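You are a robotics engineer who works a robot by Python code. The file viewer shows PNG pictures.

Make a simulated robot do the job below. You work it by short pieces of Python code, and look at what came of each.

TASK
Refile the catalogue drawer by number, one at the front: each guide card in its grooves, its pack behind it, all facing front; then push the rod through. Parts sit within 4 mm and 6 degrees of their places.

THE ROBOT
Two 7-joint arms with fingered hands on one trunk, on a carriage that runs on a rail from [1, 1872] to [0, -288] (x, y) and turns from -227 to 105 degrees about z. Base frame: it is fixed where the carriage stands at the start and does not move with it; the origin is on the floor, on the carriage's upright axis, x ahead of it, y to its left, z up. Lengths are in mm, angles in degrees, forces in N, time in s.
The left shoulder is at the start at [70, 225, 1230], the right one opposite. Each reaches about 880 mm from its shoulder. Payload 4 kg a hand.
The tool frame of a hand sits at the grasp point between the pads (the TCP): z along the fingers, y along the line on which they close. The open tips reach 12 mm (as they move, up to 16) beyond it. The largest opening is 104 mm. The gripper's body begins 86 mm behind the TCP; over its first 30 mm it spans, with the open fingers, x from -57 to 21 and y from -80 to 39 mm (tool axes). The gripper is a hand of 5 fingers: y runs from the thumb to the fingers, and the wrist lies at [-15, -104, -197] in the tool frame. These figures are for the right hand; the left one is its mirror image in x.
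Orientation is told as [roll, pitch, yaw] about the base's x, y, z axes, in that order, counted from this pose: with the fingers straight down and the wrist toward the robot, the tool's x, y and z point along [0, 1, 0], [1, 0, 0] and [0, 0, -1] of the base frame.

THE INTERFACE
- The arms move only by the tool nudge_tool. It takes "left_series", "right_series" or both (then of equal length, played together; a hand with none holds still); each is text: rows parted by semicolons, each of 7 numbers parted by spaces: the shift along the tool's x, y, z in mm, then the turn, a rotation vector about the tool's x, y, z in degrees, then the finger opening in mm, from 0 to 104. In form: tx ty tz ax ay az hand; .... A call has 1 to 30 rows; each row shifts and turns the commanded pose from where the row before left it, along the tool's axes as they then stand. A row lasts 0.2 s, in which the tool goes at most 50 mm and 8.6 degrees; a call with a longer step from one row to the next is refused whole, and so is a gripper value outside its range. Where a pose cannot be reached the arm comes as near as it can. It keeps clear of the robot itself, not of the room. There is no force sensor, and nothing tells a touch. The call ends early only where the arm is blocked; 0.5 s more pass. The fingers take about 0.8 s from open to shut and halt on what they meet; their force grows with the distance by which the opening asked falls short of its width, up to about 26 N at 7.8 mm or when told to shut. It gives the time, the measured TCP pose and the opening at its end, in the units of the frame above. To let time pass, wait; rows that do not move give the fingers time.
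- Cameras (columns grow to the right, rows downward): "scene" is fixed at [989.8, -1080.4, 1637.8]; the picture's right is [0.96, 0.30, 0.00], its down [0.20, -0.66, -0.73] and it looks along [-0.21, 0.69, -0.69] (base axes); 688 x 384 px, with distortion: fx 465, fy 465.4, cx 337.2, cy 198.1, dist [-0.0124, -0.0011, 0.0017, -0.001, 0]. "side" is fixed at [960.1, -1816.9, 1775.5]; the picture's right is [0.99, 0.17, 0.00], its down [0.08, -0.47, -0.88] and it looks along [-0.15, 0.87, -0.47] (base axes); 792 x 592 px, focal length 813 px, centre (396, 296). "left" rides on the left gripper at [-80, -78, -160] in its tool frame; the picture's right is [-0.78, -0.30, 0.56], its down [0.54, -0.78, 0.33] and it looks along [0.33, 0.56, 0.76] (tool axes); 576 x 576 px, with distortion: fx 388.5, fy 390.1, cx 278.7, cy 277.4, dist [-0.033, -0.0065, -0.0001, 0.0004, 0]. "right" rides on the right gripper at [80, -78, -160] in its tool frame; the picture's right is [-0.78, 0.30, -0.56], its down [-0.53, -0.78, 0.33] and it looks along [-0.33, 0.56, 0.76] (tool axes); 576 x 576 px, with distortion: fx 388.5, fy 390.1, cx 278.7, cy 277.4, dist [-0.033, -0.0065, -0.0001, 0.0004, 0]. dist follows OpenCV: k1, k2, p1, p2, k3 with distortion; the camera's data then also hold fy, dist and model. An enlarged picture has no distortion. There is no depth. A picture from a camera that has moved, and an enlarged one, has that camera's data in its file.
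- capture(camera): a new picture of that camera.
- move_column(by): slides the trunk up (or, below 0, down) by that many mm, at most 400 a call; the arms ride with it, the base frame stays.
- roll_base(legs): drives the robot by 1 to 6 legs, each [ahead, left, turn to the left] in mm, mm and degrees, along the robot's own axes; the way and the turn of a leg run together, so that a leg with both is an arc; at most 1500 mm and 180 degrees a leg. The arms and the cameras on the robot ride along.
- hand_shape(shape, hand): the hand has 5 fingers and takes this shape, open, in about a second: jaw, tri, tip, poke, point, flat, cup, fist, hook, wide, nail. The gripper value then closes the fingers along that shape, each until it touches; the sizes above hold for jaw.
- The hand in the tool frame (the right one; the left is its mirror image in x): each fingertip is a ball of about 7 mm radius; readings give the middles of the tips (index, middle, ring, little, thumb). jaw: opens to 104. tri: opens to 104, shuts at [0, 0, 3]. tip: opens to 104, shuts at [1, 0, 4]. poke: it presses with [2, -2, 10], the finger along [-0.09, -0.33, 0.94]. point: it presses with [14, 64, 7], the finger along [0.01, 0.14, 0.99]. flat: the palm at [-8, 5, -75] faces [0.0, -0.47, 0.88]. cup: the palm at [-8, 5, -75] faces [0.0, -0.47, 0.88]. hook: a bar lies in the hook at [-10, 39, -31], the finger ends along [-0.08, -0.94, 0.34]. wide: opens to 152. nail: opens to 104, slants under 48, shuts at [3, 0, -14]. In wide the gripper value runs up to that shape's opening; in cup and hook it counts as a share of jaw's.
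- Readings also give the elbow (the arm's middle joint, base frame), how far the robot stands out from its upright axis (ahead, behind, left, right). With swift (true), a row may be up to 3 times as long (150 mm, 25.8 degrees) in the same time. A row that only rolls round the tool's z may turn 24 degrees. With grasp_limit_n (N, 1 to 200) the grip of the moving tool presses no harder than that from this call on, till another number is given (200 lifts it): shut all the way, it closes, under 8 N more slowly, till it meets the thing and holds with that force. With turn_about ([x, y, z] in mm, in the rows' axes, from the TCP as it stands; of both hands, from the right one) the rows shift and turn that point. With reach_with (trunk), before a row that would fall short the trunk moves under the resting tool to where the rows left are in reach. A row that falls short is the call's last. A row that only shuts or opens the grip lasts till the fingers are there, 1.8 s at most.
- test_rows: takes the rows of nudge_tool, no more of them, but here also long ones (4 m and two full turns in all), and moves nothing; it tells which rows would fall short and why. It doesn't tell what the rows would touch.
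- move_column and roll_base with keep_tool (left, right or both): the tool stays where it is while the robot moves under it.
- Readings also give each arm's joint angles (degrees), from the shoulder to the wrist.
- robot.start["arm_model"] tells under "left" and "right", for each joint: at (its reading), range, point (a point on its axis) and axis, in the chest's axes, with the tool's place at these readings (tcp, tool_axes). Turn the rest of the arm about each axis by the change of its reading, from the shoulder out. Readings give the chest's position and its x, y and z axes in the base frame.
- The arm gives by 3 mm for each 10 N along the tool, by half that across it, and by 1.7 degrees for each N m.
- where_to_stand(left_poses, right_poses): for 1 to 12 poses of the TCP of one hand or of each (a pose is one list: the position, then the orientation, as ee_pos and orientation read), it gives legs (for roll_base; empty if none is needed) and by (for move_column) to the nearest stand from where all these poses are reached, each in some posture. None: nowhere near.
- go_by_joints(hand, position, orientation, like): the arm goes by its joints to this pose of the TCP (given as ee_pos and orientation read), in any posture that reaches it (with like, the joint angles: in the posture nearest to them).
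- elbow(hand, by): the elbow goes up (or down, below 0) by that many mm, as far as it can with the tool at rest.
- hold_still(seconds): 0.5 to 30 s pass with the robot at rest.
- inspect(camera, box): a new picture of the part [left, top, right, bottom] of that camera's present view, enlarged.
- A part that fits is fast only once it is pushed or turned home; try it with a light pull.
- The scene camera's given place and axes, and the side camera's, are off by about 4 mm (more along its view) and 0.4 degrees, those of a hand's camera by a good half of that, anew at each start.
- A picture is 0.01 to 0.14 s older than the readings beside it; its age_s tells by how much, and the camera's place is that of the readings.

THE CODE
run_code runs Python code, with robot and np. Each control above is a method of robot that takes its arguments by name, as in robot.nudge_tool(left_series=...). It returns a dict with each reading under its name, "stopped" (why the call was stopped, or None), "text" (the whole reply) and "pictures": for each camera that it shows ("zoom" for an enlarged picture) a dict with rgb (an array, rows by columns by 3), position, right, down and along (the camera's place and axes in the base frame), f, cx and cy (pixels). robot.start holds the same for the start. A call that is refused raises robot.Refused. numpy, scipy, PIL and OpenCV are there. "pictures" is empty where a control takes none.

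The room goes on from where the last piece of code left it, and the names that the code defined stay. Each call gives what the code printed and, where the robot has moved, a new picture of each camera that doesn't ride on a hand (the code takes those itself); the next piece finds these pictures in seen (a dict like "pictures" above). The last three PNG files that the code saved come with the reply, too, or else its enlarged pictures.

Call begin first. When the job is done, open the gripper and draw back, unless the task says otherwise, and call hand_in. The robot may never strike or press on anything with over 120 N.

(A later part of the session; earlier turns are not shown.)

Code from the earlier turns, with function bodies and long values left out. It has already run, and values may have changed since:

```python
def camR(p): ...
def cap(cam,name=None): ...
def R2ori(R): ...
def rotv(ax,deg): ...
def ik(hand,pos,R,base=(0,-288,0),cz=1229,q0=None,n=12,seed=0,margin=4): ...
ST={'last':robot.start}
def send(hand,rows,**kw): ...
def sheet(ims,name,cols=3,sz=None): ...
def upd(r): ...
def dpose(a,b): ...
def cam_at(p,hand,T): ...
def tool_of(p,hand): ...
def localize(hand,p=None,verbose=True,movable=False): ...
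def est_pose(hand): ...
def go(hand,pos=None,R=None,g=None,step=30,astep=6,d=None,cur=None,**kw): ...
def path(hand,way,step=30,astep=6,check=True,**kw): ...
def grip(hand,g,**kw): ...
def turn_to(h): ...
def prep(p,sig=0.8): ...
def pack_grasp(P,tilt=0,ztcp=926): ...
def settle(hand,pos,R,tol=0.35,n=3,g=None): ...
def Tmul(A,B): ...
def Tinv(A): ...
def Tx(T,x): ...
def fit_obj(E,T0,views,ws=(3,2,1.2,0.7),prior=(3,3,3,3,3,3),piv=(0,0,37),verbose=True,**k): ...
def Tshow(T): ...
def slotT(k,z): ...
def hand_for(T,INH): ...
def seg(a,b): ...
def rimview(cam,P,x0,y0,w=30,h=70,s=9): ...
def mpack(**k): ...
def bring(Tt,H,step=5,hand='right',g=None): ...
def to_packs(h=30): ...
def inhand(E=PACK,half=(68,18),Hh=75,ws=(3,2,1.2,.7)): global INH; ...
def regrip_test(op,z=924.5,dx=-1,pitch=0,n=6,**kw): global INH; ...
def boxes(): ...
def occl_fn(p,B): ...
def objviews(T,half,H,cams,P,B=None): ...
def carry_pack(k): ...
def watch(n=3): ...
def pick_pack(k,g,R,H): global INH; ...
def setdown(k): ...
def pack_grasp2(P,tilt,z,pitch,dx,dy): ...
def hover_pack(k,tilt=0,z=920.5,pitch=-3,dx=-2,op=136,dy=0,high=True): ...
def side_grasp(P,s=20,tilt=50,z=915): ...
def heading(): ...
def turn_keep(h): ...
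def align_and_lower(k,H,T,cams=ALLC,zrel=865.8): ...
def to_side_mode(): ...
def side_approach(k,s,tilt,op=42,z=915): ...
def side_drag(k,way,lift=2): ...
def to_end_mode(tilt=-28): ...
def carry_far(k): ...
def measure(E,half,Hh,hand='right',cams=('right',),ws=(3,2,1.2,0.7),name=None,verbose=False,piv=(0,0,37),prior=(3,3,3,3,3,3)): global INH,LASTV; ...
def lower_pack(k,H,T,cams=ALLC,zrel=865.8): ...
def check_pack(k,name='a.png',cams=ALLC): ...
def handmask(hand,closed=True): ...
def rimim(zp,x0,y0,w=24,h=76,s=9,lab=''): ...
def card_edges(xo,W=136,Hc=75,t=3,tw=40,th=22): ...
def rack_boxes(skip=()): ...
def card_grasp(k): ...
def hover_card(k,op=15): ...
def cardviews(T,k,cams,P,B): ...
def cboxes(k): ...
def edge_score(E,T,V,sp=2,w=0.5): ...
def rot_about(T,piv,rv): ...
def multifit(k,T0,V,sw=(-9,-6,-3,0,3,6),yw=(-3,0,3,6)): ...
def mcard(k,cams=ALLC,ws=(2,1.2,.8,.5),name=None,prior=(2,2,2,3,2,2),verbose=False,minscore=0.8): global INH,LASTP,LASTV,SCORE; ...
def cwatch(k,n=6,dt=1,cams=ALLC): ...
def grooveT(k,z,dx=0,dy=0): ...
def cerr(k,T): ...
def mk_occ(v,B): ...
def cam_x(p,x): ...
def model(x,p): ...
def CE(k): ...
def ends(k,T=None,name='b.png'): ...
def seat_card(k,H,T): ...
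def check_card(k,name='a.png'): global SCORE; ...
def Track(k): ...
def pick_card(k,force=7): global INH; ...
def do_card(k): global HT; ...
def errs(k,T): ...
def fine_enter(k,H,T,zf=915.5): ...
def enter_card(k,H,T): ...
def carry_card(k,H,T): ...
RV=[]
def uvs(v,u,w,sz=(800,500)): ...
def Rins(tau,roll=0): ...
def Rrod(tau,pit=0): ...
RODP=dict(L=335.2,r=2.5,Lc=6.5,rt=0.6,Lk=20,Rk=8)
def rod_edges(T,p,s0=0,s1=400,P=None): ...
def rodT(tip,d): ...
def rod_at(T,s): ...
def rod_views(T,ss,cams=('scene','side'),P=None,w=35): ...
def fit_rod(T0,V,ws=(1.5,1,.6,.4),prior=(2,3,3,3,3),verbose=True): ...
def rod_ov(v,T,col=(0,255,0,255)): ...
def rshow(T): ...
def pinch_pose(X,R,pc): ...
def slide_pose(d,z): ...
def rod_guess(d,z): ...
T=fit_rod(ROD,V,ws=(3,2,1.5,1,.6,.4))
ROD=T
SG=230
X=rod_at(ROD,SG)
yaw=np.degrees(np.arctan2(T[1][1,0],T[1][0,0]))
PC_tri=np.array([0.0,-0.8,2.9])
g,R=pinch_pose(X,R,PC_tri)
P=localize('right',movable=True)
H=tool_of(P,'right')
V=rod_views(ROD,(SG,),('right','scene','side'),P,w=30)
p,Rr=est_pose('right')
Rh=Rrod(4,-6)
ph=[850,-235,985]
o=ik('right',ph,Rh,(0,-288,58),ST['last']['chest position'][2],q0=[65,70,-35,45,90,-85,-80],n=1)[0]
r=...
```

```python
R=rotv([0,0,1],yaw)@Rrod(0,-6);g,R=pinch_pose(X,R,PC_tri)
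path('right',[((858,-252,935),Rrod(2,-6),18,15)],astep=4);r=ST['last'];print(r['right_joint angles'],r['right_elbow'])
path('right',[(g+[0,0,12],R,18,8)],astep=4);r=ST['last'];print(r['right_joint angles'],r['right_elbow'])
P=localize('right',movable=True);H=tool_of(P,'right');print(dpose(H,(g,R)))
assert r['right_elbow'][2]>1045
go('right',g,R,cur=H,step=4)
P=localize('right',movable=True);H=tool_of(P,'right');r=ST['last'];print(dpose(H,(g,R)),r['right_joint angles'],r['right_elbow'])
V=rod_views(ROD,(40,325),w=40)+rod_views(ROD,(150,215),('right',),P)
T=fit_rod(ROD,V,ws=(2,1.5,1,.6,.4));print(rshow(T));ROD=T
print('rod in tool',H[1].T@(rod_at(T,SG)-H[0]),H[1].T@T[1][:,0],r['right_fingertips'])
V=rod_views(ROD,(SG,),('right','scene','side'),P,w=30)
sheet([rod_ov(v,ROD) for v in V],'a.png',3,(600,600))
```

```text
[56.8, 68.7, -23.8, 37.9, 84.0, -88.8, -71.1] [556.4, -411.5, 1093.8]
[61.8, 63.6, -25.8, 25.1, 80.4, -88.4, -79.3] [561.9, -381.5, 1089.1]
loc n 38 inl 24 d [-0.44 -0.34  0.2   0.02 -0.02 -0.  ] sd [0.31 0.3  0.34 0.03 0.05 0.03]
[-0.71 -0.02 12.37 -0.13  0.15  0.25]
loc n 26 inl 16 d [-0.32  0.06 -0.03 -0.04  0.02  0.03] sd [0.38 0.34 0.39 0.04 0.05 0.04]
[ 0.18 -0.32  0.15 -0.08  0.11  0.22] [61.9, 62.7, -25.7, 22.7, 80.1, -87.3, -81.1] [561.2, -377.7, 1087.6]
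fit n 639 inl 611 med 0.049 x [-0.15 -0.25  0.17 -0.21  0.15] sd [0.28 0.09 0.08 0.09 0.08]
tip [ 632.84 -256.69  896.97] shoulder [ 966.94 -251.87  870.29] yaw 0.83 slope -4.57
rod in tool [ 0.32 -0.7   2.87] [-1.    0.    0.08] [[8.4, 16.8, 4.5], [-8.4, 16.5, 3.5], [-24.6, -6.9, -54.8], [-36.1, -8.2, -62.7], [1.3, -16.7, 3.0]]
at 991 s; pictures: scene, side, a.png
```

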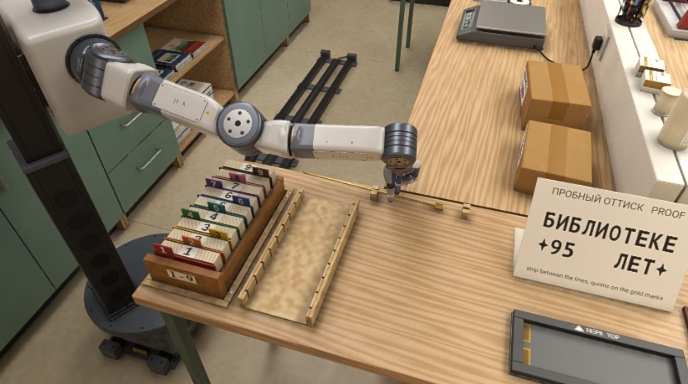

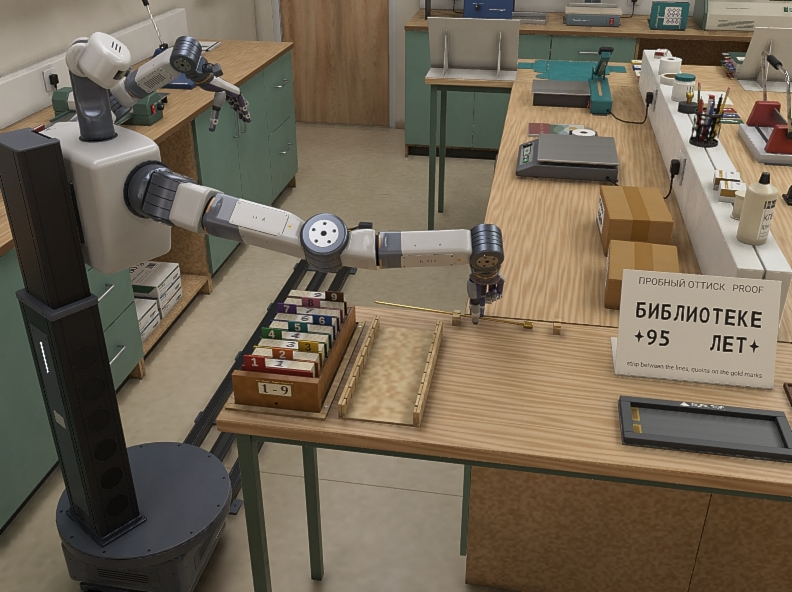

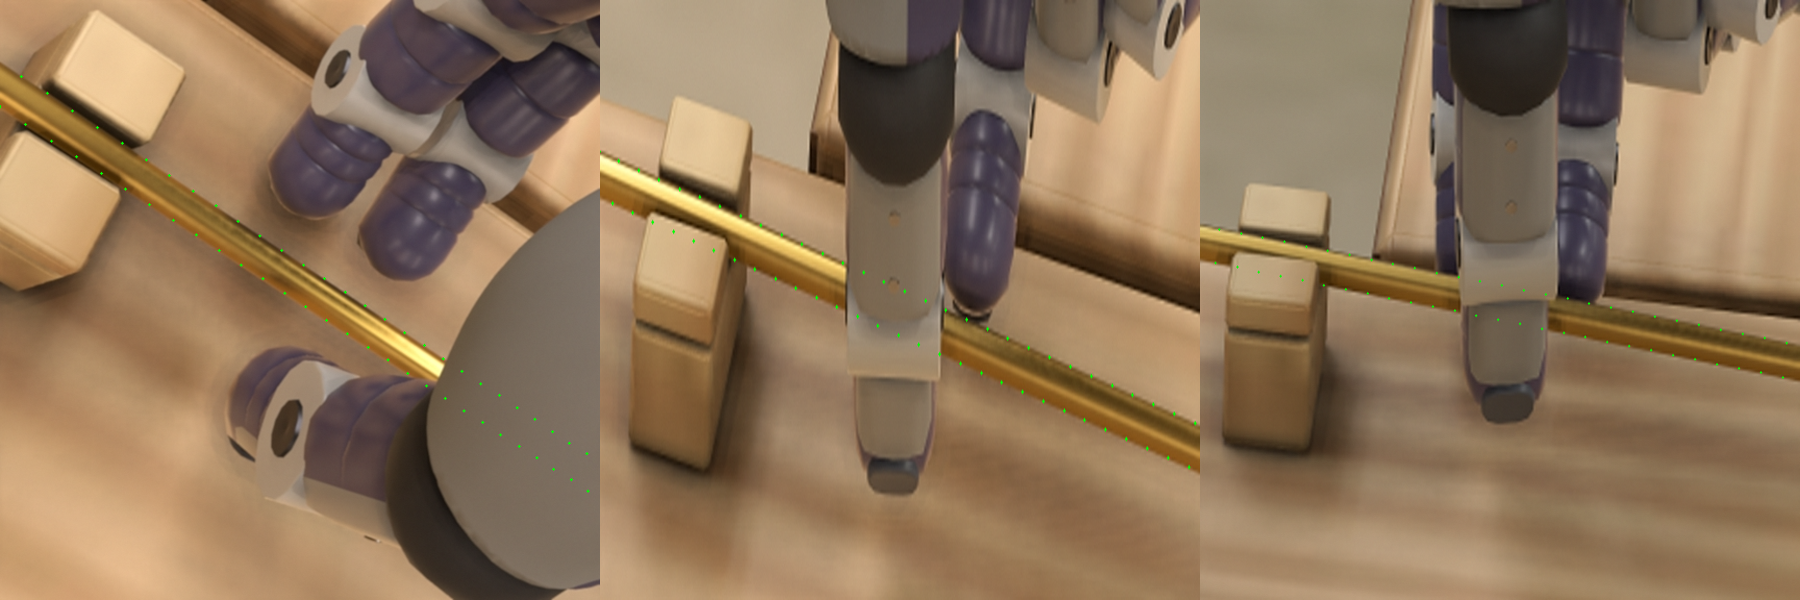

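```python
def rod_in(H,T): return H[1].T@(T[0]-H[0]),H[1].T@T[1][:,0]
def rod_from(H,RI): return rodT(H[0]+H[1]@RI[0],H[1]@RI[1])
def mrod(name=None,cams=('scene','side'),ss=(30,320),ws=(4,2.5,1.5,1,.6,.4),hs=(175,),w=38,loc=True):
    global RI,LASTP,RV
    P=localize('right',movable=True,verbose=False) if loc else cam_at(cap('right'),'right',est_pose('right'));H=tool_of(P,'right');T0=rod_from(H,RI);LASTP=P
    Vh=rod_views(T0,hs,('right',),P,w=35) if hs else []
    V=rod_views(T0,ss,cams,w=w)+Vh
    T=fit_rod(T0,V,ws=ws,prior=(2,6,6,4,4));RI=rod_in(H,T);RV=V
    if name: sheet([rod_ov(v,T) for v in V],name,3,(600,500))
    c=RI[0]+RI[1]*SG
    print(rshow(T),'| in tool',c.round(1),'yaw %.2f pitch %.2f'%(np.degrees(np.arcsin(RI[1][1])),np.degrees(np.arcsin(RI[1][2]))))
    return H,T
RI=rod_in(H,ROD)
r=grip('right',0,grasp_limit_n=7);r=upd(robot.hold_still(seconds=2));print(r['right_opening'],r['right_fingertips'][:2],r['right_fingertips'][4])
H,T=mrod()
go('right',d=(-1,0,10),step=2.5);r=upd(robot.hold_still(seconds=1));print(r['right_opening'],r['right_fingertips'][:2],r['right_fingertips'][4])
H,T=mrod()
r=upd(robot.hold_still(seconds=2));print(r['right_opening'],r['right_fingertips'][:2],r['right_fingertips'][4])
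H,T=mrod('a.png')
```

```text
0.0 [[7.8, 7.9, 3.9], [-9.5, 7.4, 3.1]] [0.5, -6.9, 3.0]
fit n 510 inl 468 med 0.057 x [-0.5   0.19 -0.77  1.32  0.26] sd [0.34 0.12 0.1  0.14 0.11]
tip [ 632.61 -256.38  896.3 ] shoulder [ 966.76 -250.56  870.45] yaw 1.00 slope -4.42 | in tool [0.8 0.3 2.8] yaw 0.43 pitch 4.26
0.0 [[7.8, 7.9, 3.9], [-9.5, 7.4, 3.1]] [-0.3, -7.9, 3.9]
fit n 269 inl 186 med 0.173 x [ -0.24  -7.92   2.26  12.41 -10.89] sd [2.   0.4  0.38 0.28 0.21]
tip [ 632.55 -263.9   908.11] shoulder [ 964.44 -237.47  869.24] yaw 4.55 slope -6.66 | in tool [2.2 6.9 8.8] yaw 4.12 pitch 6.10
0.0 [[7.8, 7.9, 3.9], [-9.5, 7.4, 3.1]] [0.0, -8.2, 3.6]
fit n 273 inl 187 med 0.17 x [-0.02 -3.09  2.44  3.88 -3.18] sd [2.   0.34 0.33 0.23 0.17]
tip [ 632.61 -267.1   910.56] shoulder [ 963.21 -234.03  866.2 ] yaw 5.71 slope -7.60 | in tool [ 2.5  8.7 10. ] yaw 5.40 pitch 6.93
at 998 s; pictures: scene, side, a.png
```

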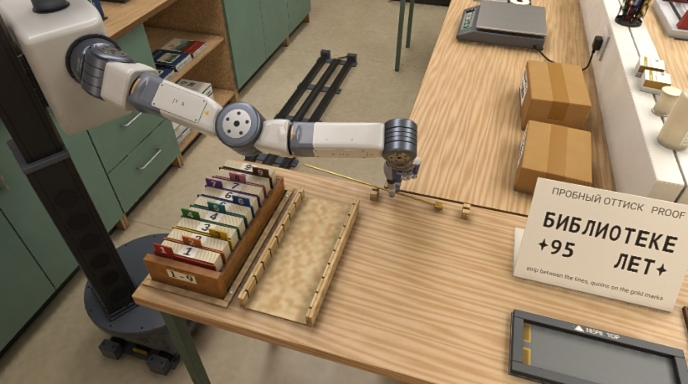

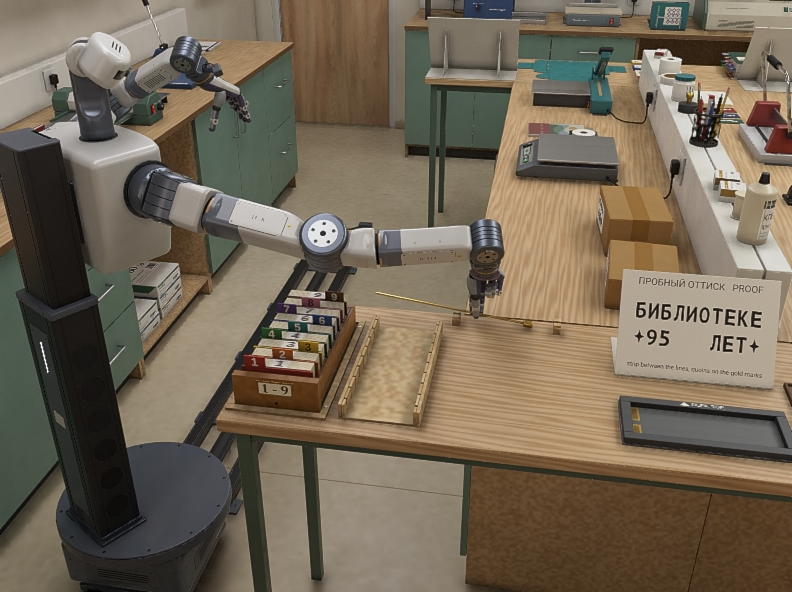

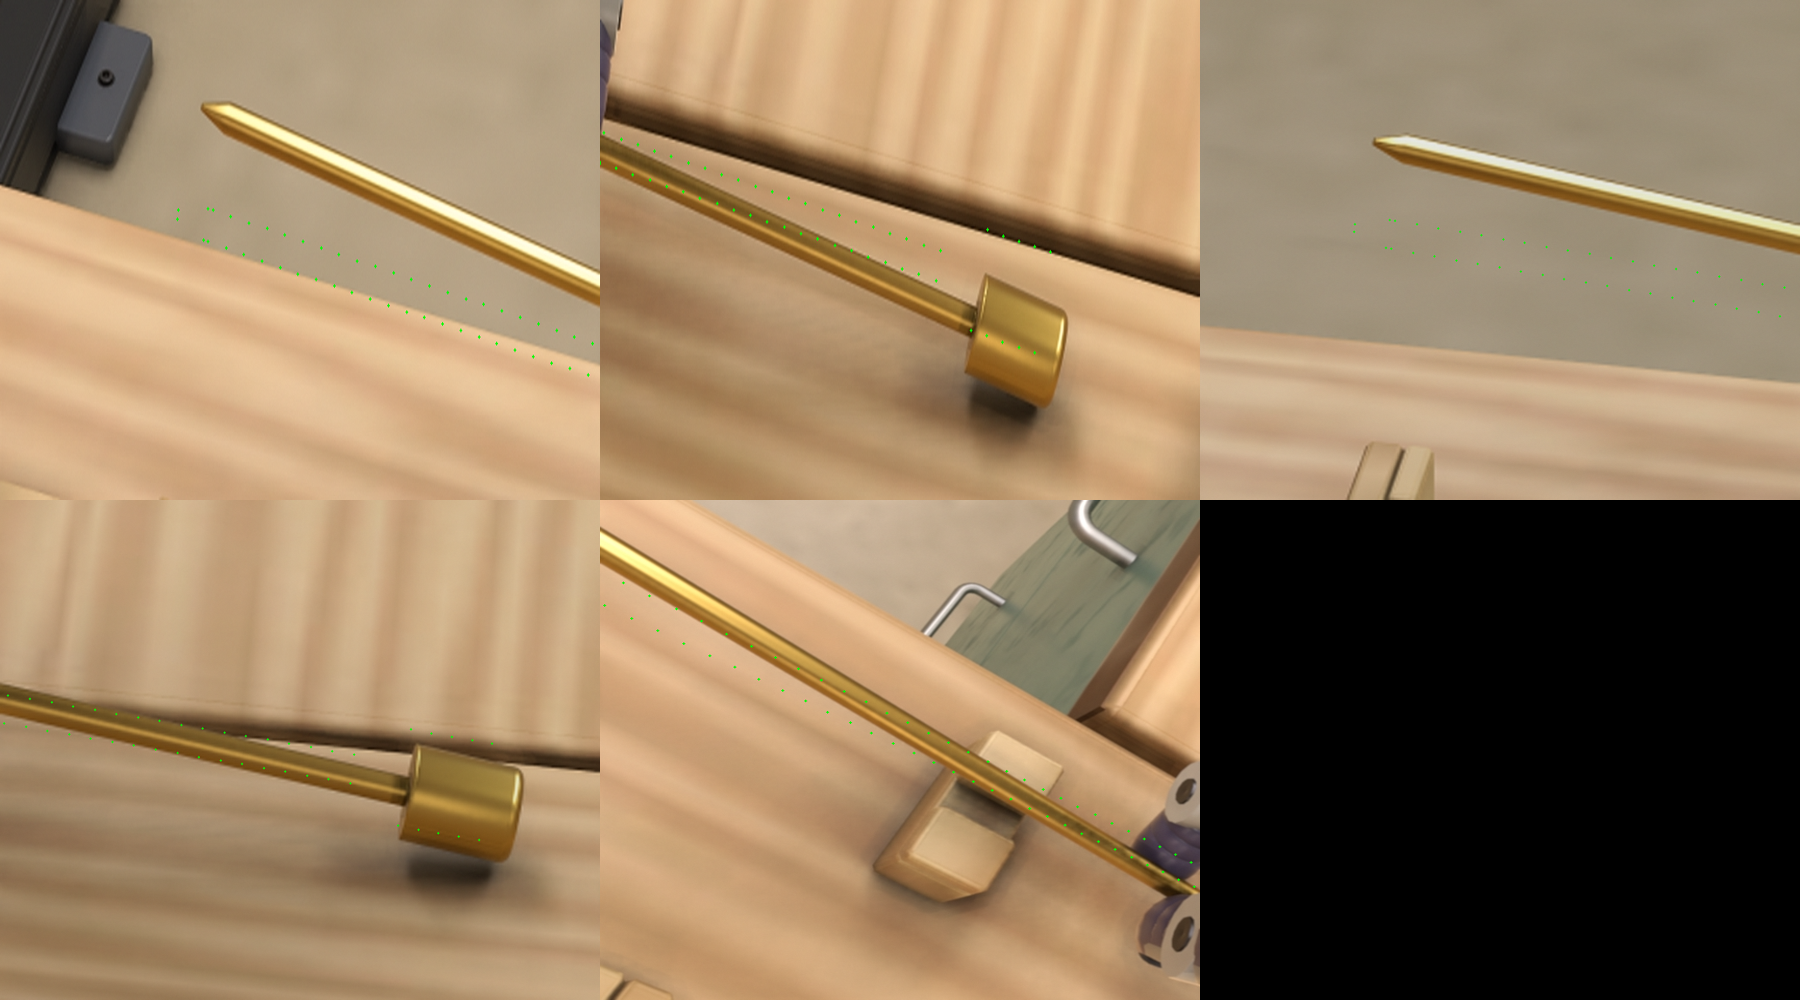

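```python
from scipy.ndimage import gaussian_filter, map_coordinates
def brass(v):
    if 'brass' not in v:
        a=v['rgb'].astype(float);s=a.sum(2)+30
        v['brass']=gaussian_filter((a[...,1]-a[...,2])/s+ (a[...,1]-0.75*a[...,0])/s,1.0)
    return v['brass']
def pproj(v,X):
    Xc=(X-v['position'])@camR(v).T;return np.stack([v['cx']+v['f']*Xc[...,0]/Xc[...,2],v['cy']+v['f']*Xc[...,1]/Xc[...,2]],-1)
def rod_search(T0,V,sp,yw=6,pt=6,dy=(0,),dz=(0,),st=0.2,smax=333):
    c0=rod_at(T0,sp);ss=np.arange(8,smax,4.)-sp;best=(-9,None)
    A,B=np.meshgrid(np.radians(np.arange(-yw,yw+.01,st)),np.radians(np.arange(-pt,pt+.01,st)));D=np.stack([np.ones(A.size),A.ravel(),B.ravel()],1)@T0[1].T;D/=np.linalg.norm(D,axis=1,keepdims=True)
    for a in dy:
      for b in dz:
        c=c0+T0[1]@[0,a,b];X=c+D[:,None,:]*ss[None,:,None];tot=np.zeros(len(D))
        for v in V:
            n=np.cross(T0[1][:,0],v['position']-c);n/=np.linalg.norm(n);im=brass(v);Hh,W=im.shape
            def S(o):
                uv=pproj(v,X+n*o);return map_coordinates(im,[uv[...,1],uv[...,0]],order=1,mode='nearest'),(uv[...,0]>0)&(uv[...,0]<W-1)&(uv[...,1]>0)&(uv[...,1]<Hh-1)
            m,ok=S(0);ins=(m+S(1.5)[0]+S(-1.5)[0])/3;out=np.maximum(S(4)[0],S(-4)[0])
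            tot+=(np.clip(ins-out,-.05,.12)*ok).sum(1)/np.maximum(ok.sum(1),8)
        i=tot.argmax()
        if tot[i]>best[0]: best=(tot[i],rodT(c-D[i]*sp,D[i]))
    return best[1],best[0]
def mrod(name=None,cams=('scene','side'),ss=(30,320),ws=(1.5,1,.6,.4),hs=(175,),w=42,loc=True,search=True):
    global RI,LASTP,RV
    P=localize('right',movable=True,verbose=False) if loc else cam_at(cap('right'),'right',est_pose('right'));H=tool_of(P,'right');T0=rod_from(H,RI);LASTP=P
    Vh=rod_views(T0,hs,('right',),P,w=35) if hs else []
    V=rod_views(T0,ss,cams,w=w)+Vh;sc=0
    if search: T0,sc=rod_search(T0,V,SG)
    T=fit_rod(T0,V,ws=ws,prior=(2,3,3,2,2),verbose=False);RI=rod_in(H,T);RV=V
    if name: sheet([rod_ov(v,T) for v in V],name,3,(600,500))
    c=RI[0]+RI[1]*SG
    print(rshow(T),'| in tool',c.round(1),'yaw %.2f pitch %.2f sc %.2f'%(np.degrees(np.arcsin(RI[1][1])),np.degrees(np.arcsin(RI[1][2])),sc))
    return H,T
d=np.array([-1,0,np.tan(np.radians(7))]);d/=np.linalg.norm(d);RI=(np.array([0.8,0,3.0])-d*SG,d)
H,T=mrod('a.png')
```

```text
tip [ 633.65 -252.81  919.11] shoulder [ 965.79 -252.03  873.89] yaw 0.13 slope -7.75 | in tool [0.3 0.2 3.2] yaw -0.08 pitch 7.65 sc 0.32
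at 998 s; pictures: a.png
```

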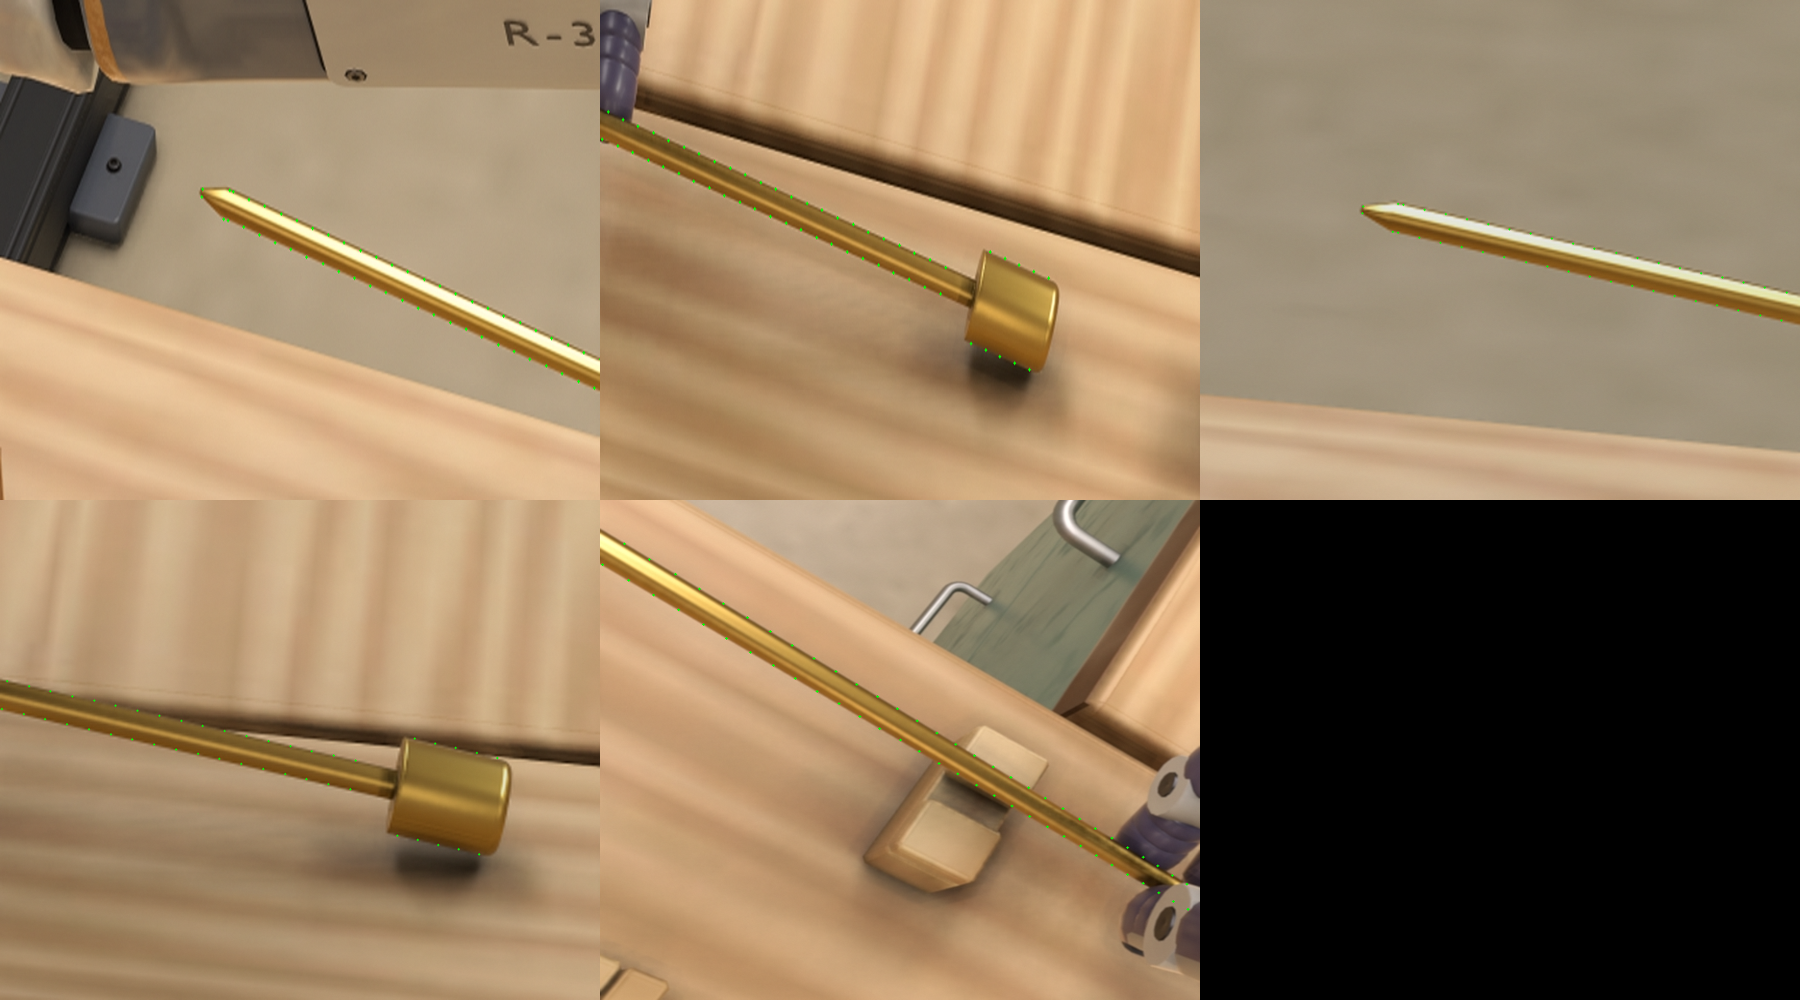

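```python
for i in range(2):
    upd(robot.hold_still(seconds=2));H,T=mrod()
go('right',d=(-15,0,0),step=3);H,T=mrod()
```

```text
tip [ 633.69 -252.91  919.21] shoulder [ 965.8  -251.92  873.81] yaw 0.17 slope -7.78 | in tool [0.1 0.2 3.2] yaw -0.03 pitch 7.66 sc 0.32
tip [ 633.7  -250.09  922.52] shoulder [ 964.99 -252.86  871.57] yaw -0.48 slope -8.74 | in tool [0.6 0.3 3.7] yaw -0.53 pitch 8.67 sc 0.32
tip [ 618.66 -250.1   922.92] shoulder [ 949.91 -252.8   871.71] yaw -0.47 slope -8.79 | in tool [ 0.5 -0.1  2.9] yaw -0.57 pitch 8.76 sc 0.29
at 1004 s; pictures: scene, side, 2513_zoom.png, 2514_zoom.png, 2515_zoom.png
```

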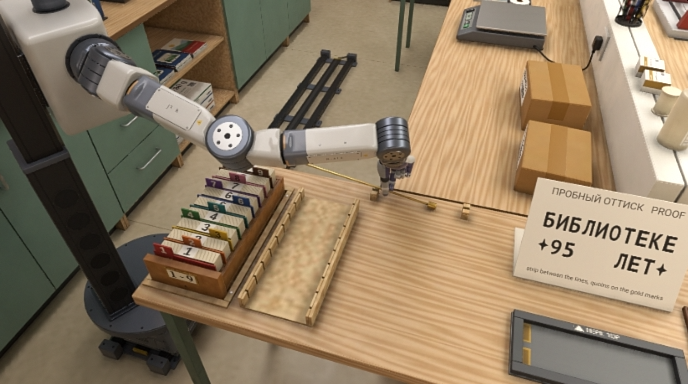

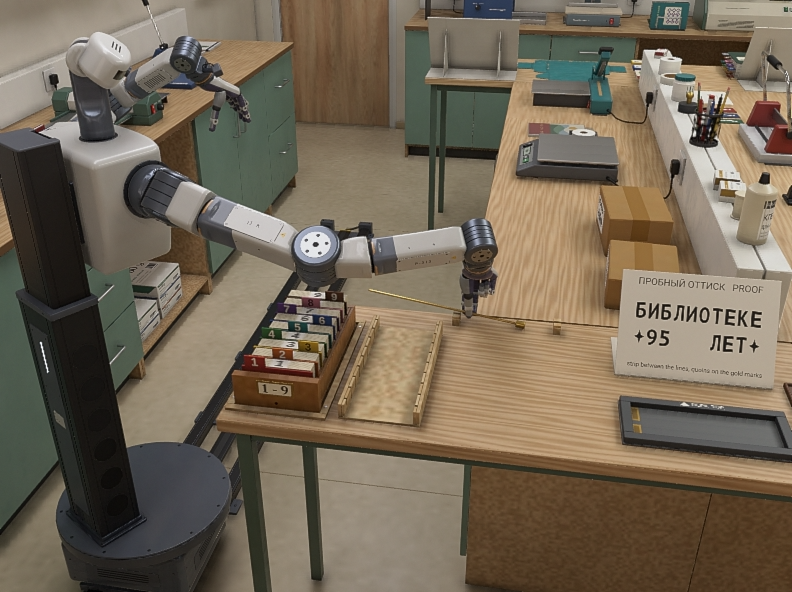

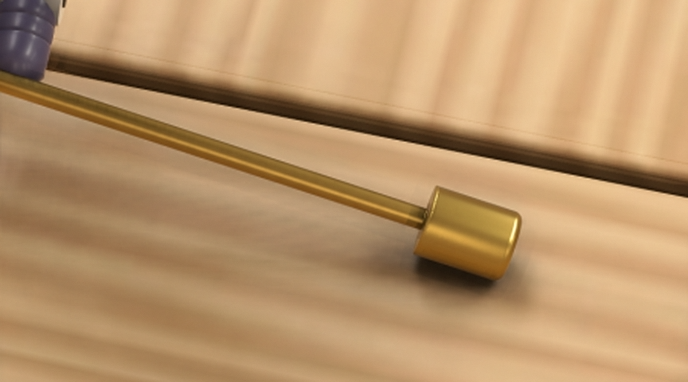

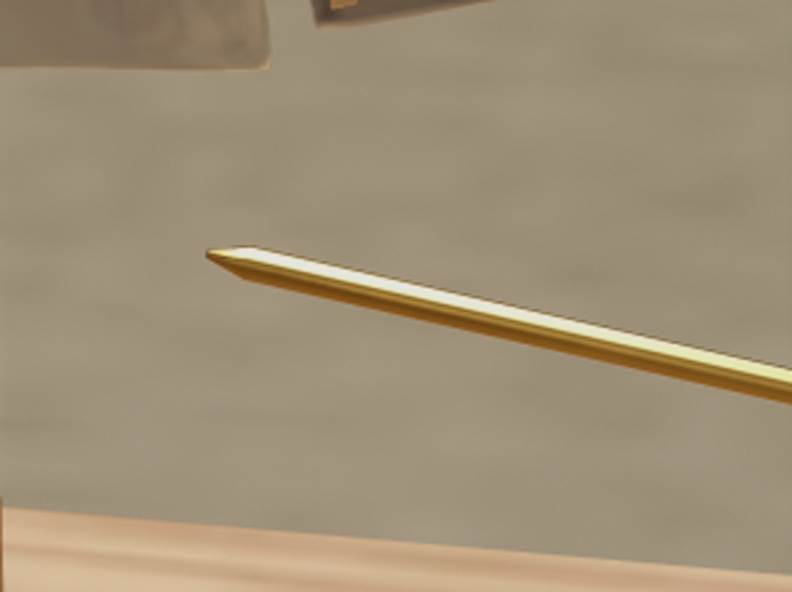

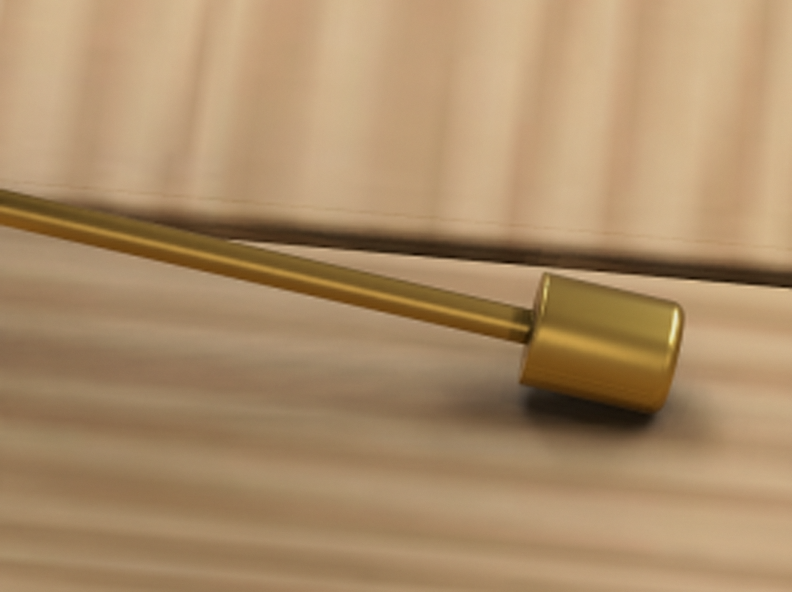

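```python
r=ST['last'];print(r['right_joint angles'],r['right_elbow'])
go('right',d=(3,-2.0,-3),step=2)
go('right',d=(0,0,-5),step=1.5)
H,T=mrod();r=ST['last'];print(r['right_joint angles'],r['right_elbow'],rod_at(T,205))
send('right',[[0,0,0,0,0,0,g] for g in (3,5,7,10,14,18,18)])
upd(robot.hold_still(seconds=1.5))
H,T=mrod('a.png');ROD=T;print(rod_at(T,205))
```

```text
[49.8, 67.4, -21.3, 37.4, 86.4, -87.0, -72.9] [553.7, -414.0, 1075.3]
tip [ 620.19 -251.43  899.6 ] shoulder [ 954.09 -256.16  870.42] yaw -0.81 slope -4.99 | in tool [ 0.6 -0.3  2.4] yaw -1.31 pitch 5.04 sc 0.31
[50.6, 66.5, -21.5, 34.8, 85.7, -86.6, -74.8] [556.6, -404.0, 1076.7] [ 824.39 -254.33  881.76]
tip [ 620.02 -250.45  898.87] shoulder [ 953.95 -255.66  870.12] yaw -0.89 slope -4.92 | in tool [ 1.  -0.   3.1] yaw -1.39 pitch 4.99 sc 0.33
[ 824.24 -253.64  881.29]
at 1010 s; pictures: scene, side, a.png
```

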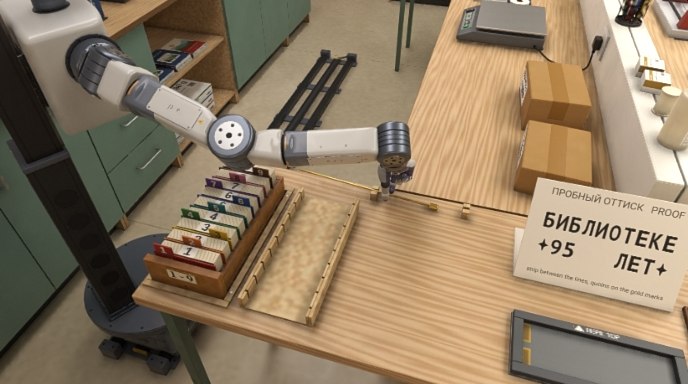

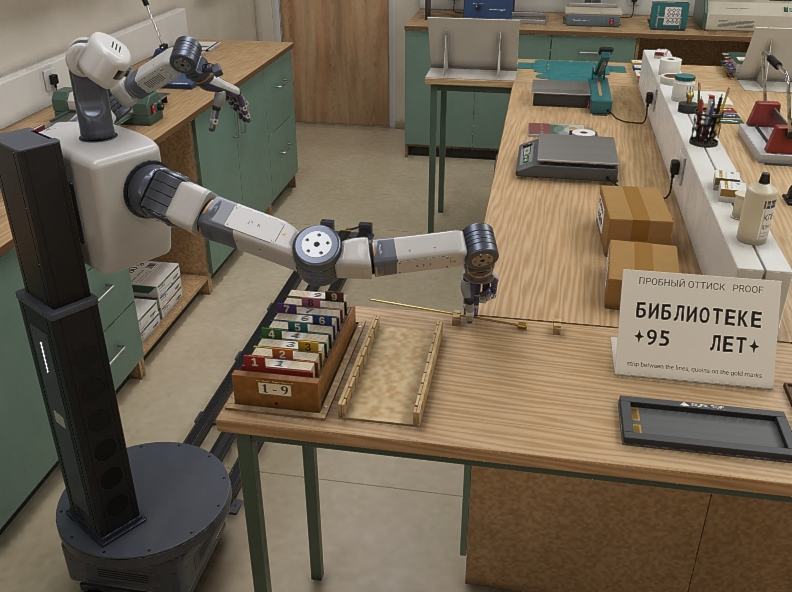

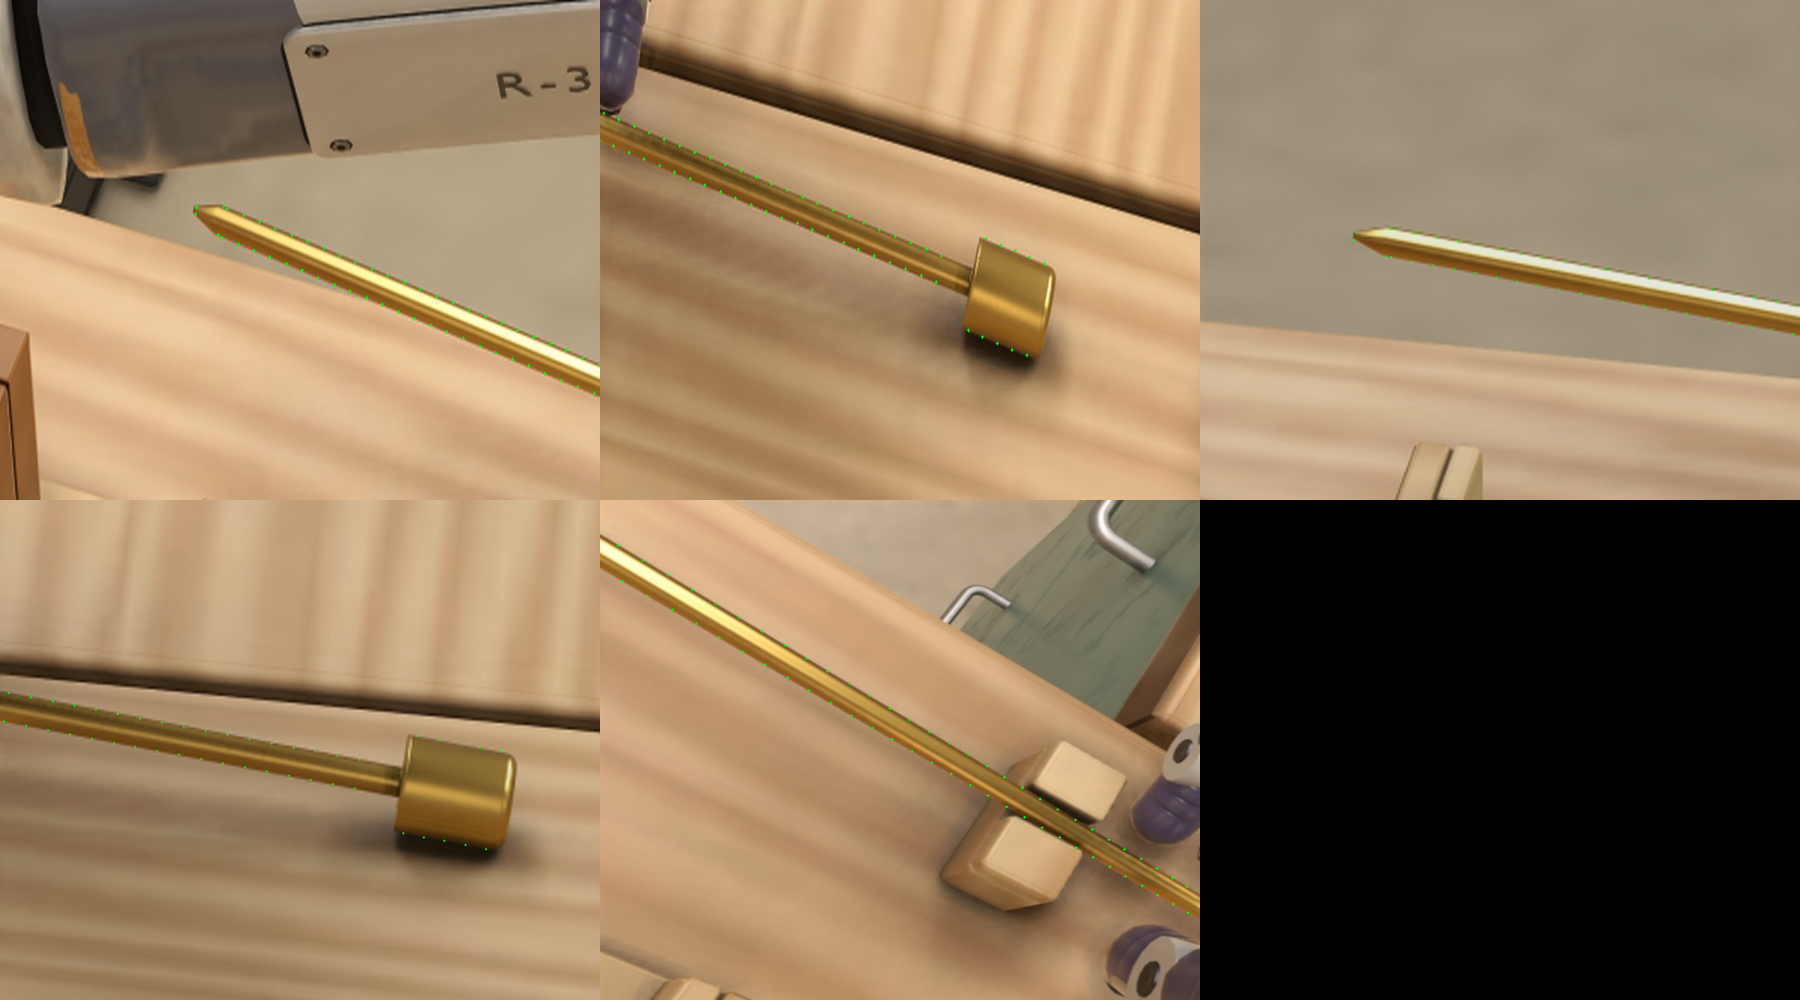

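```python
def regrip(s,tau=0,force=7):
    global SG,RI
    SG=s;X=rod_at(ROD,SG);yaw=np.degrees(np.arctan2(ROD[1][1,0],ROD[1][0,0]))
    g,R=pinch_pose(X,rotv([0,0,1],yaw)@Rrod(tau,-6),np.array([0,-0.3,3.0]))
    H=tool_of(localize('right',movable=True,verbose=False),'right')
    for i in range(3):
        go('right',g,R,cur=H,step=4,astep=2)
        H=tool_of(localize('right',movable=True,verbose=False),'right');e=dpose(H,(g,R));print('err',e)
        if np.abs(e[:3]).max()<0.6: break
    RI=rod_in(H,ROD)
    r=grip('right',0,grasp_limit_n=force);r=upd(robot.hold_still(seconds=2));print(r['right_opening'],r['right_fingertips'][:2],r['right_fingertips'][4],r['right_joint angles'])
    return mrod()
H,T=regrip(245)
go('right',d=(-1,0,12),step=2.5);H,T=mrod()
for i in range(4):
    r=upd(robot.hold_still(seconds=2));print(r['right_fingertips'][:2],r['right_fingertips'][4]);H,T=mrod('a.png')
```

```text
err [-0.46 -0.75  0.64  0.09  0.18 -0.32]
err [ 0.52 -0.09 -0.36  0.28 -0.33  0.12]
0.0 [[9.0, 6.1, 4.1], [-9.7, 6.1, 3.6]] [-0.7, -9.4, 3.0] [59.2, 63.5, -24.0, 25.1, 80.8, -86.0, -78.9]
tip [ 620.8  -247.98  899.44] shoulder [ 954.58 -258.83  870.52] yaw -1.86 slope -4.95 | in tool [-0.  -1.9  2.3] yaw -0.62 pitch 5.40 sc 0.31
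tip [ 617.21 -233.11  897.92] shoulder [ 950.87 -263.52  887.75] yaw -5.21 slope -1.74 | in tool [ 1.6 -1.7  2.6] yaw -4.25 pitch 2.61 sc 0.29
[[9.0, 6.1, 4.1], [-8.0, 5.4, 3.6]] [1.8, -9.7, 3.3]
tip [ 618.23 -243.33  909.67] shoulder [ 952.01 -259.95  883.73] yaw -2.85 slope -4.44 | in tool [ 0.7 -1.9  2.1] yaw -1.64 pitch 5.01 sc 0.31
[[9.0, 6.1, 4.1], [-8.9, 5.2, 3.8]] [0.1, -10.5, 2.7]
tip [ 618.56 -237.17  910.92] shoulder [ 951.7  -261.81  883.16] yaw -4.23 slope -4.75 | in tool [ 0.5 -1.6  2.3] yaw -2.93 pitch 5.41 sc 0.33
[[9.0, 6.1, 4.1], [-8.9, 5.2, 3.8]] [0.1, -10.5, 2.7]
tip [ 618.8  -237.05  910.84] shoulder [ 951.93 -261.88  883.16] yaw -4.26 slope -4.74 | in tool [ 0.2 -1.7  2.3] yaw -2.99 pitch 5.45 sc 0.33
[[9.6, 6.4, 3.7], [-8.9, 5.2, 3.8]] [0.1, -10.5, 2.7]
tip [ 618.47 -229.95  892.82] shoulder [ 951.82 -265.    889.94] yaw -6.00 slope -0.49 | in tool [ 0.3 -1.9  2.2] yaw -5.12 pitch 1.36 sc 0.34
at 1024 s; pictures: scene, side, a.png
```

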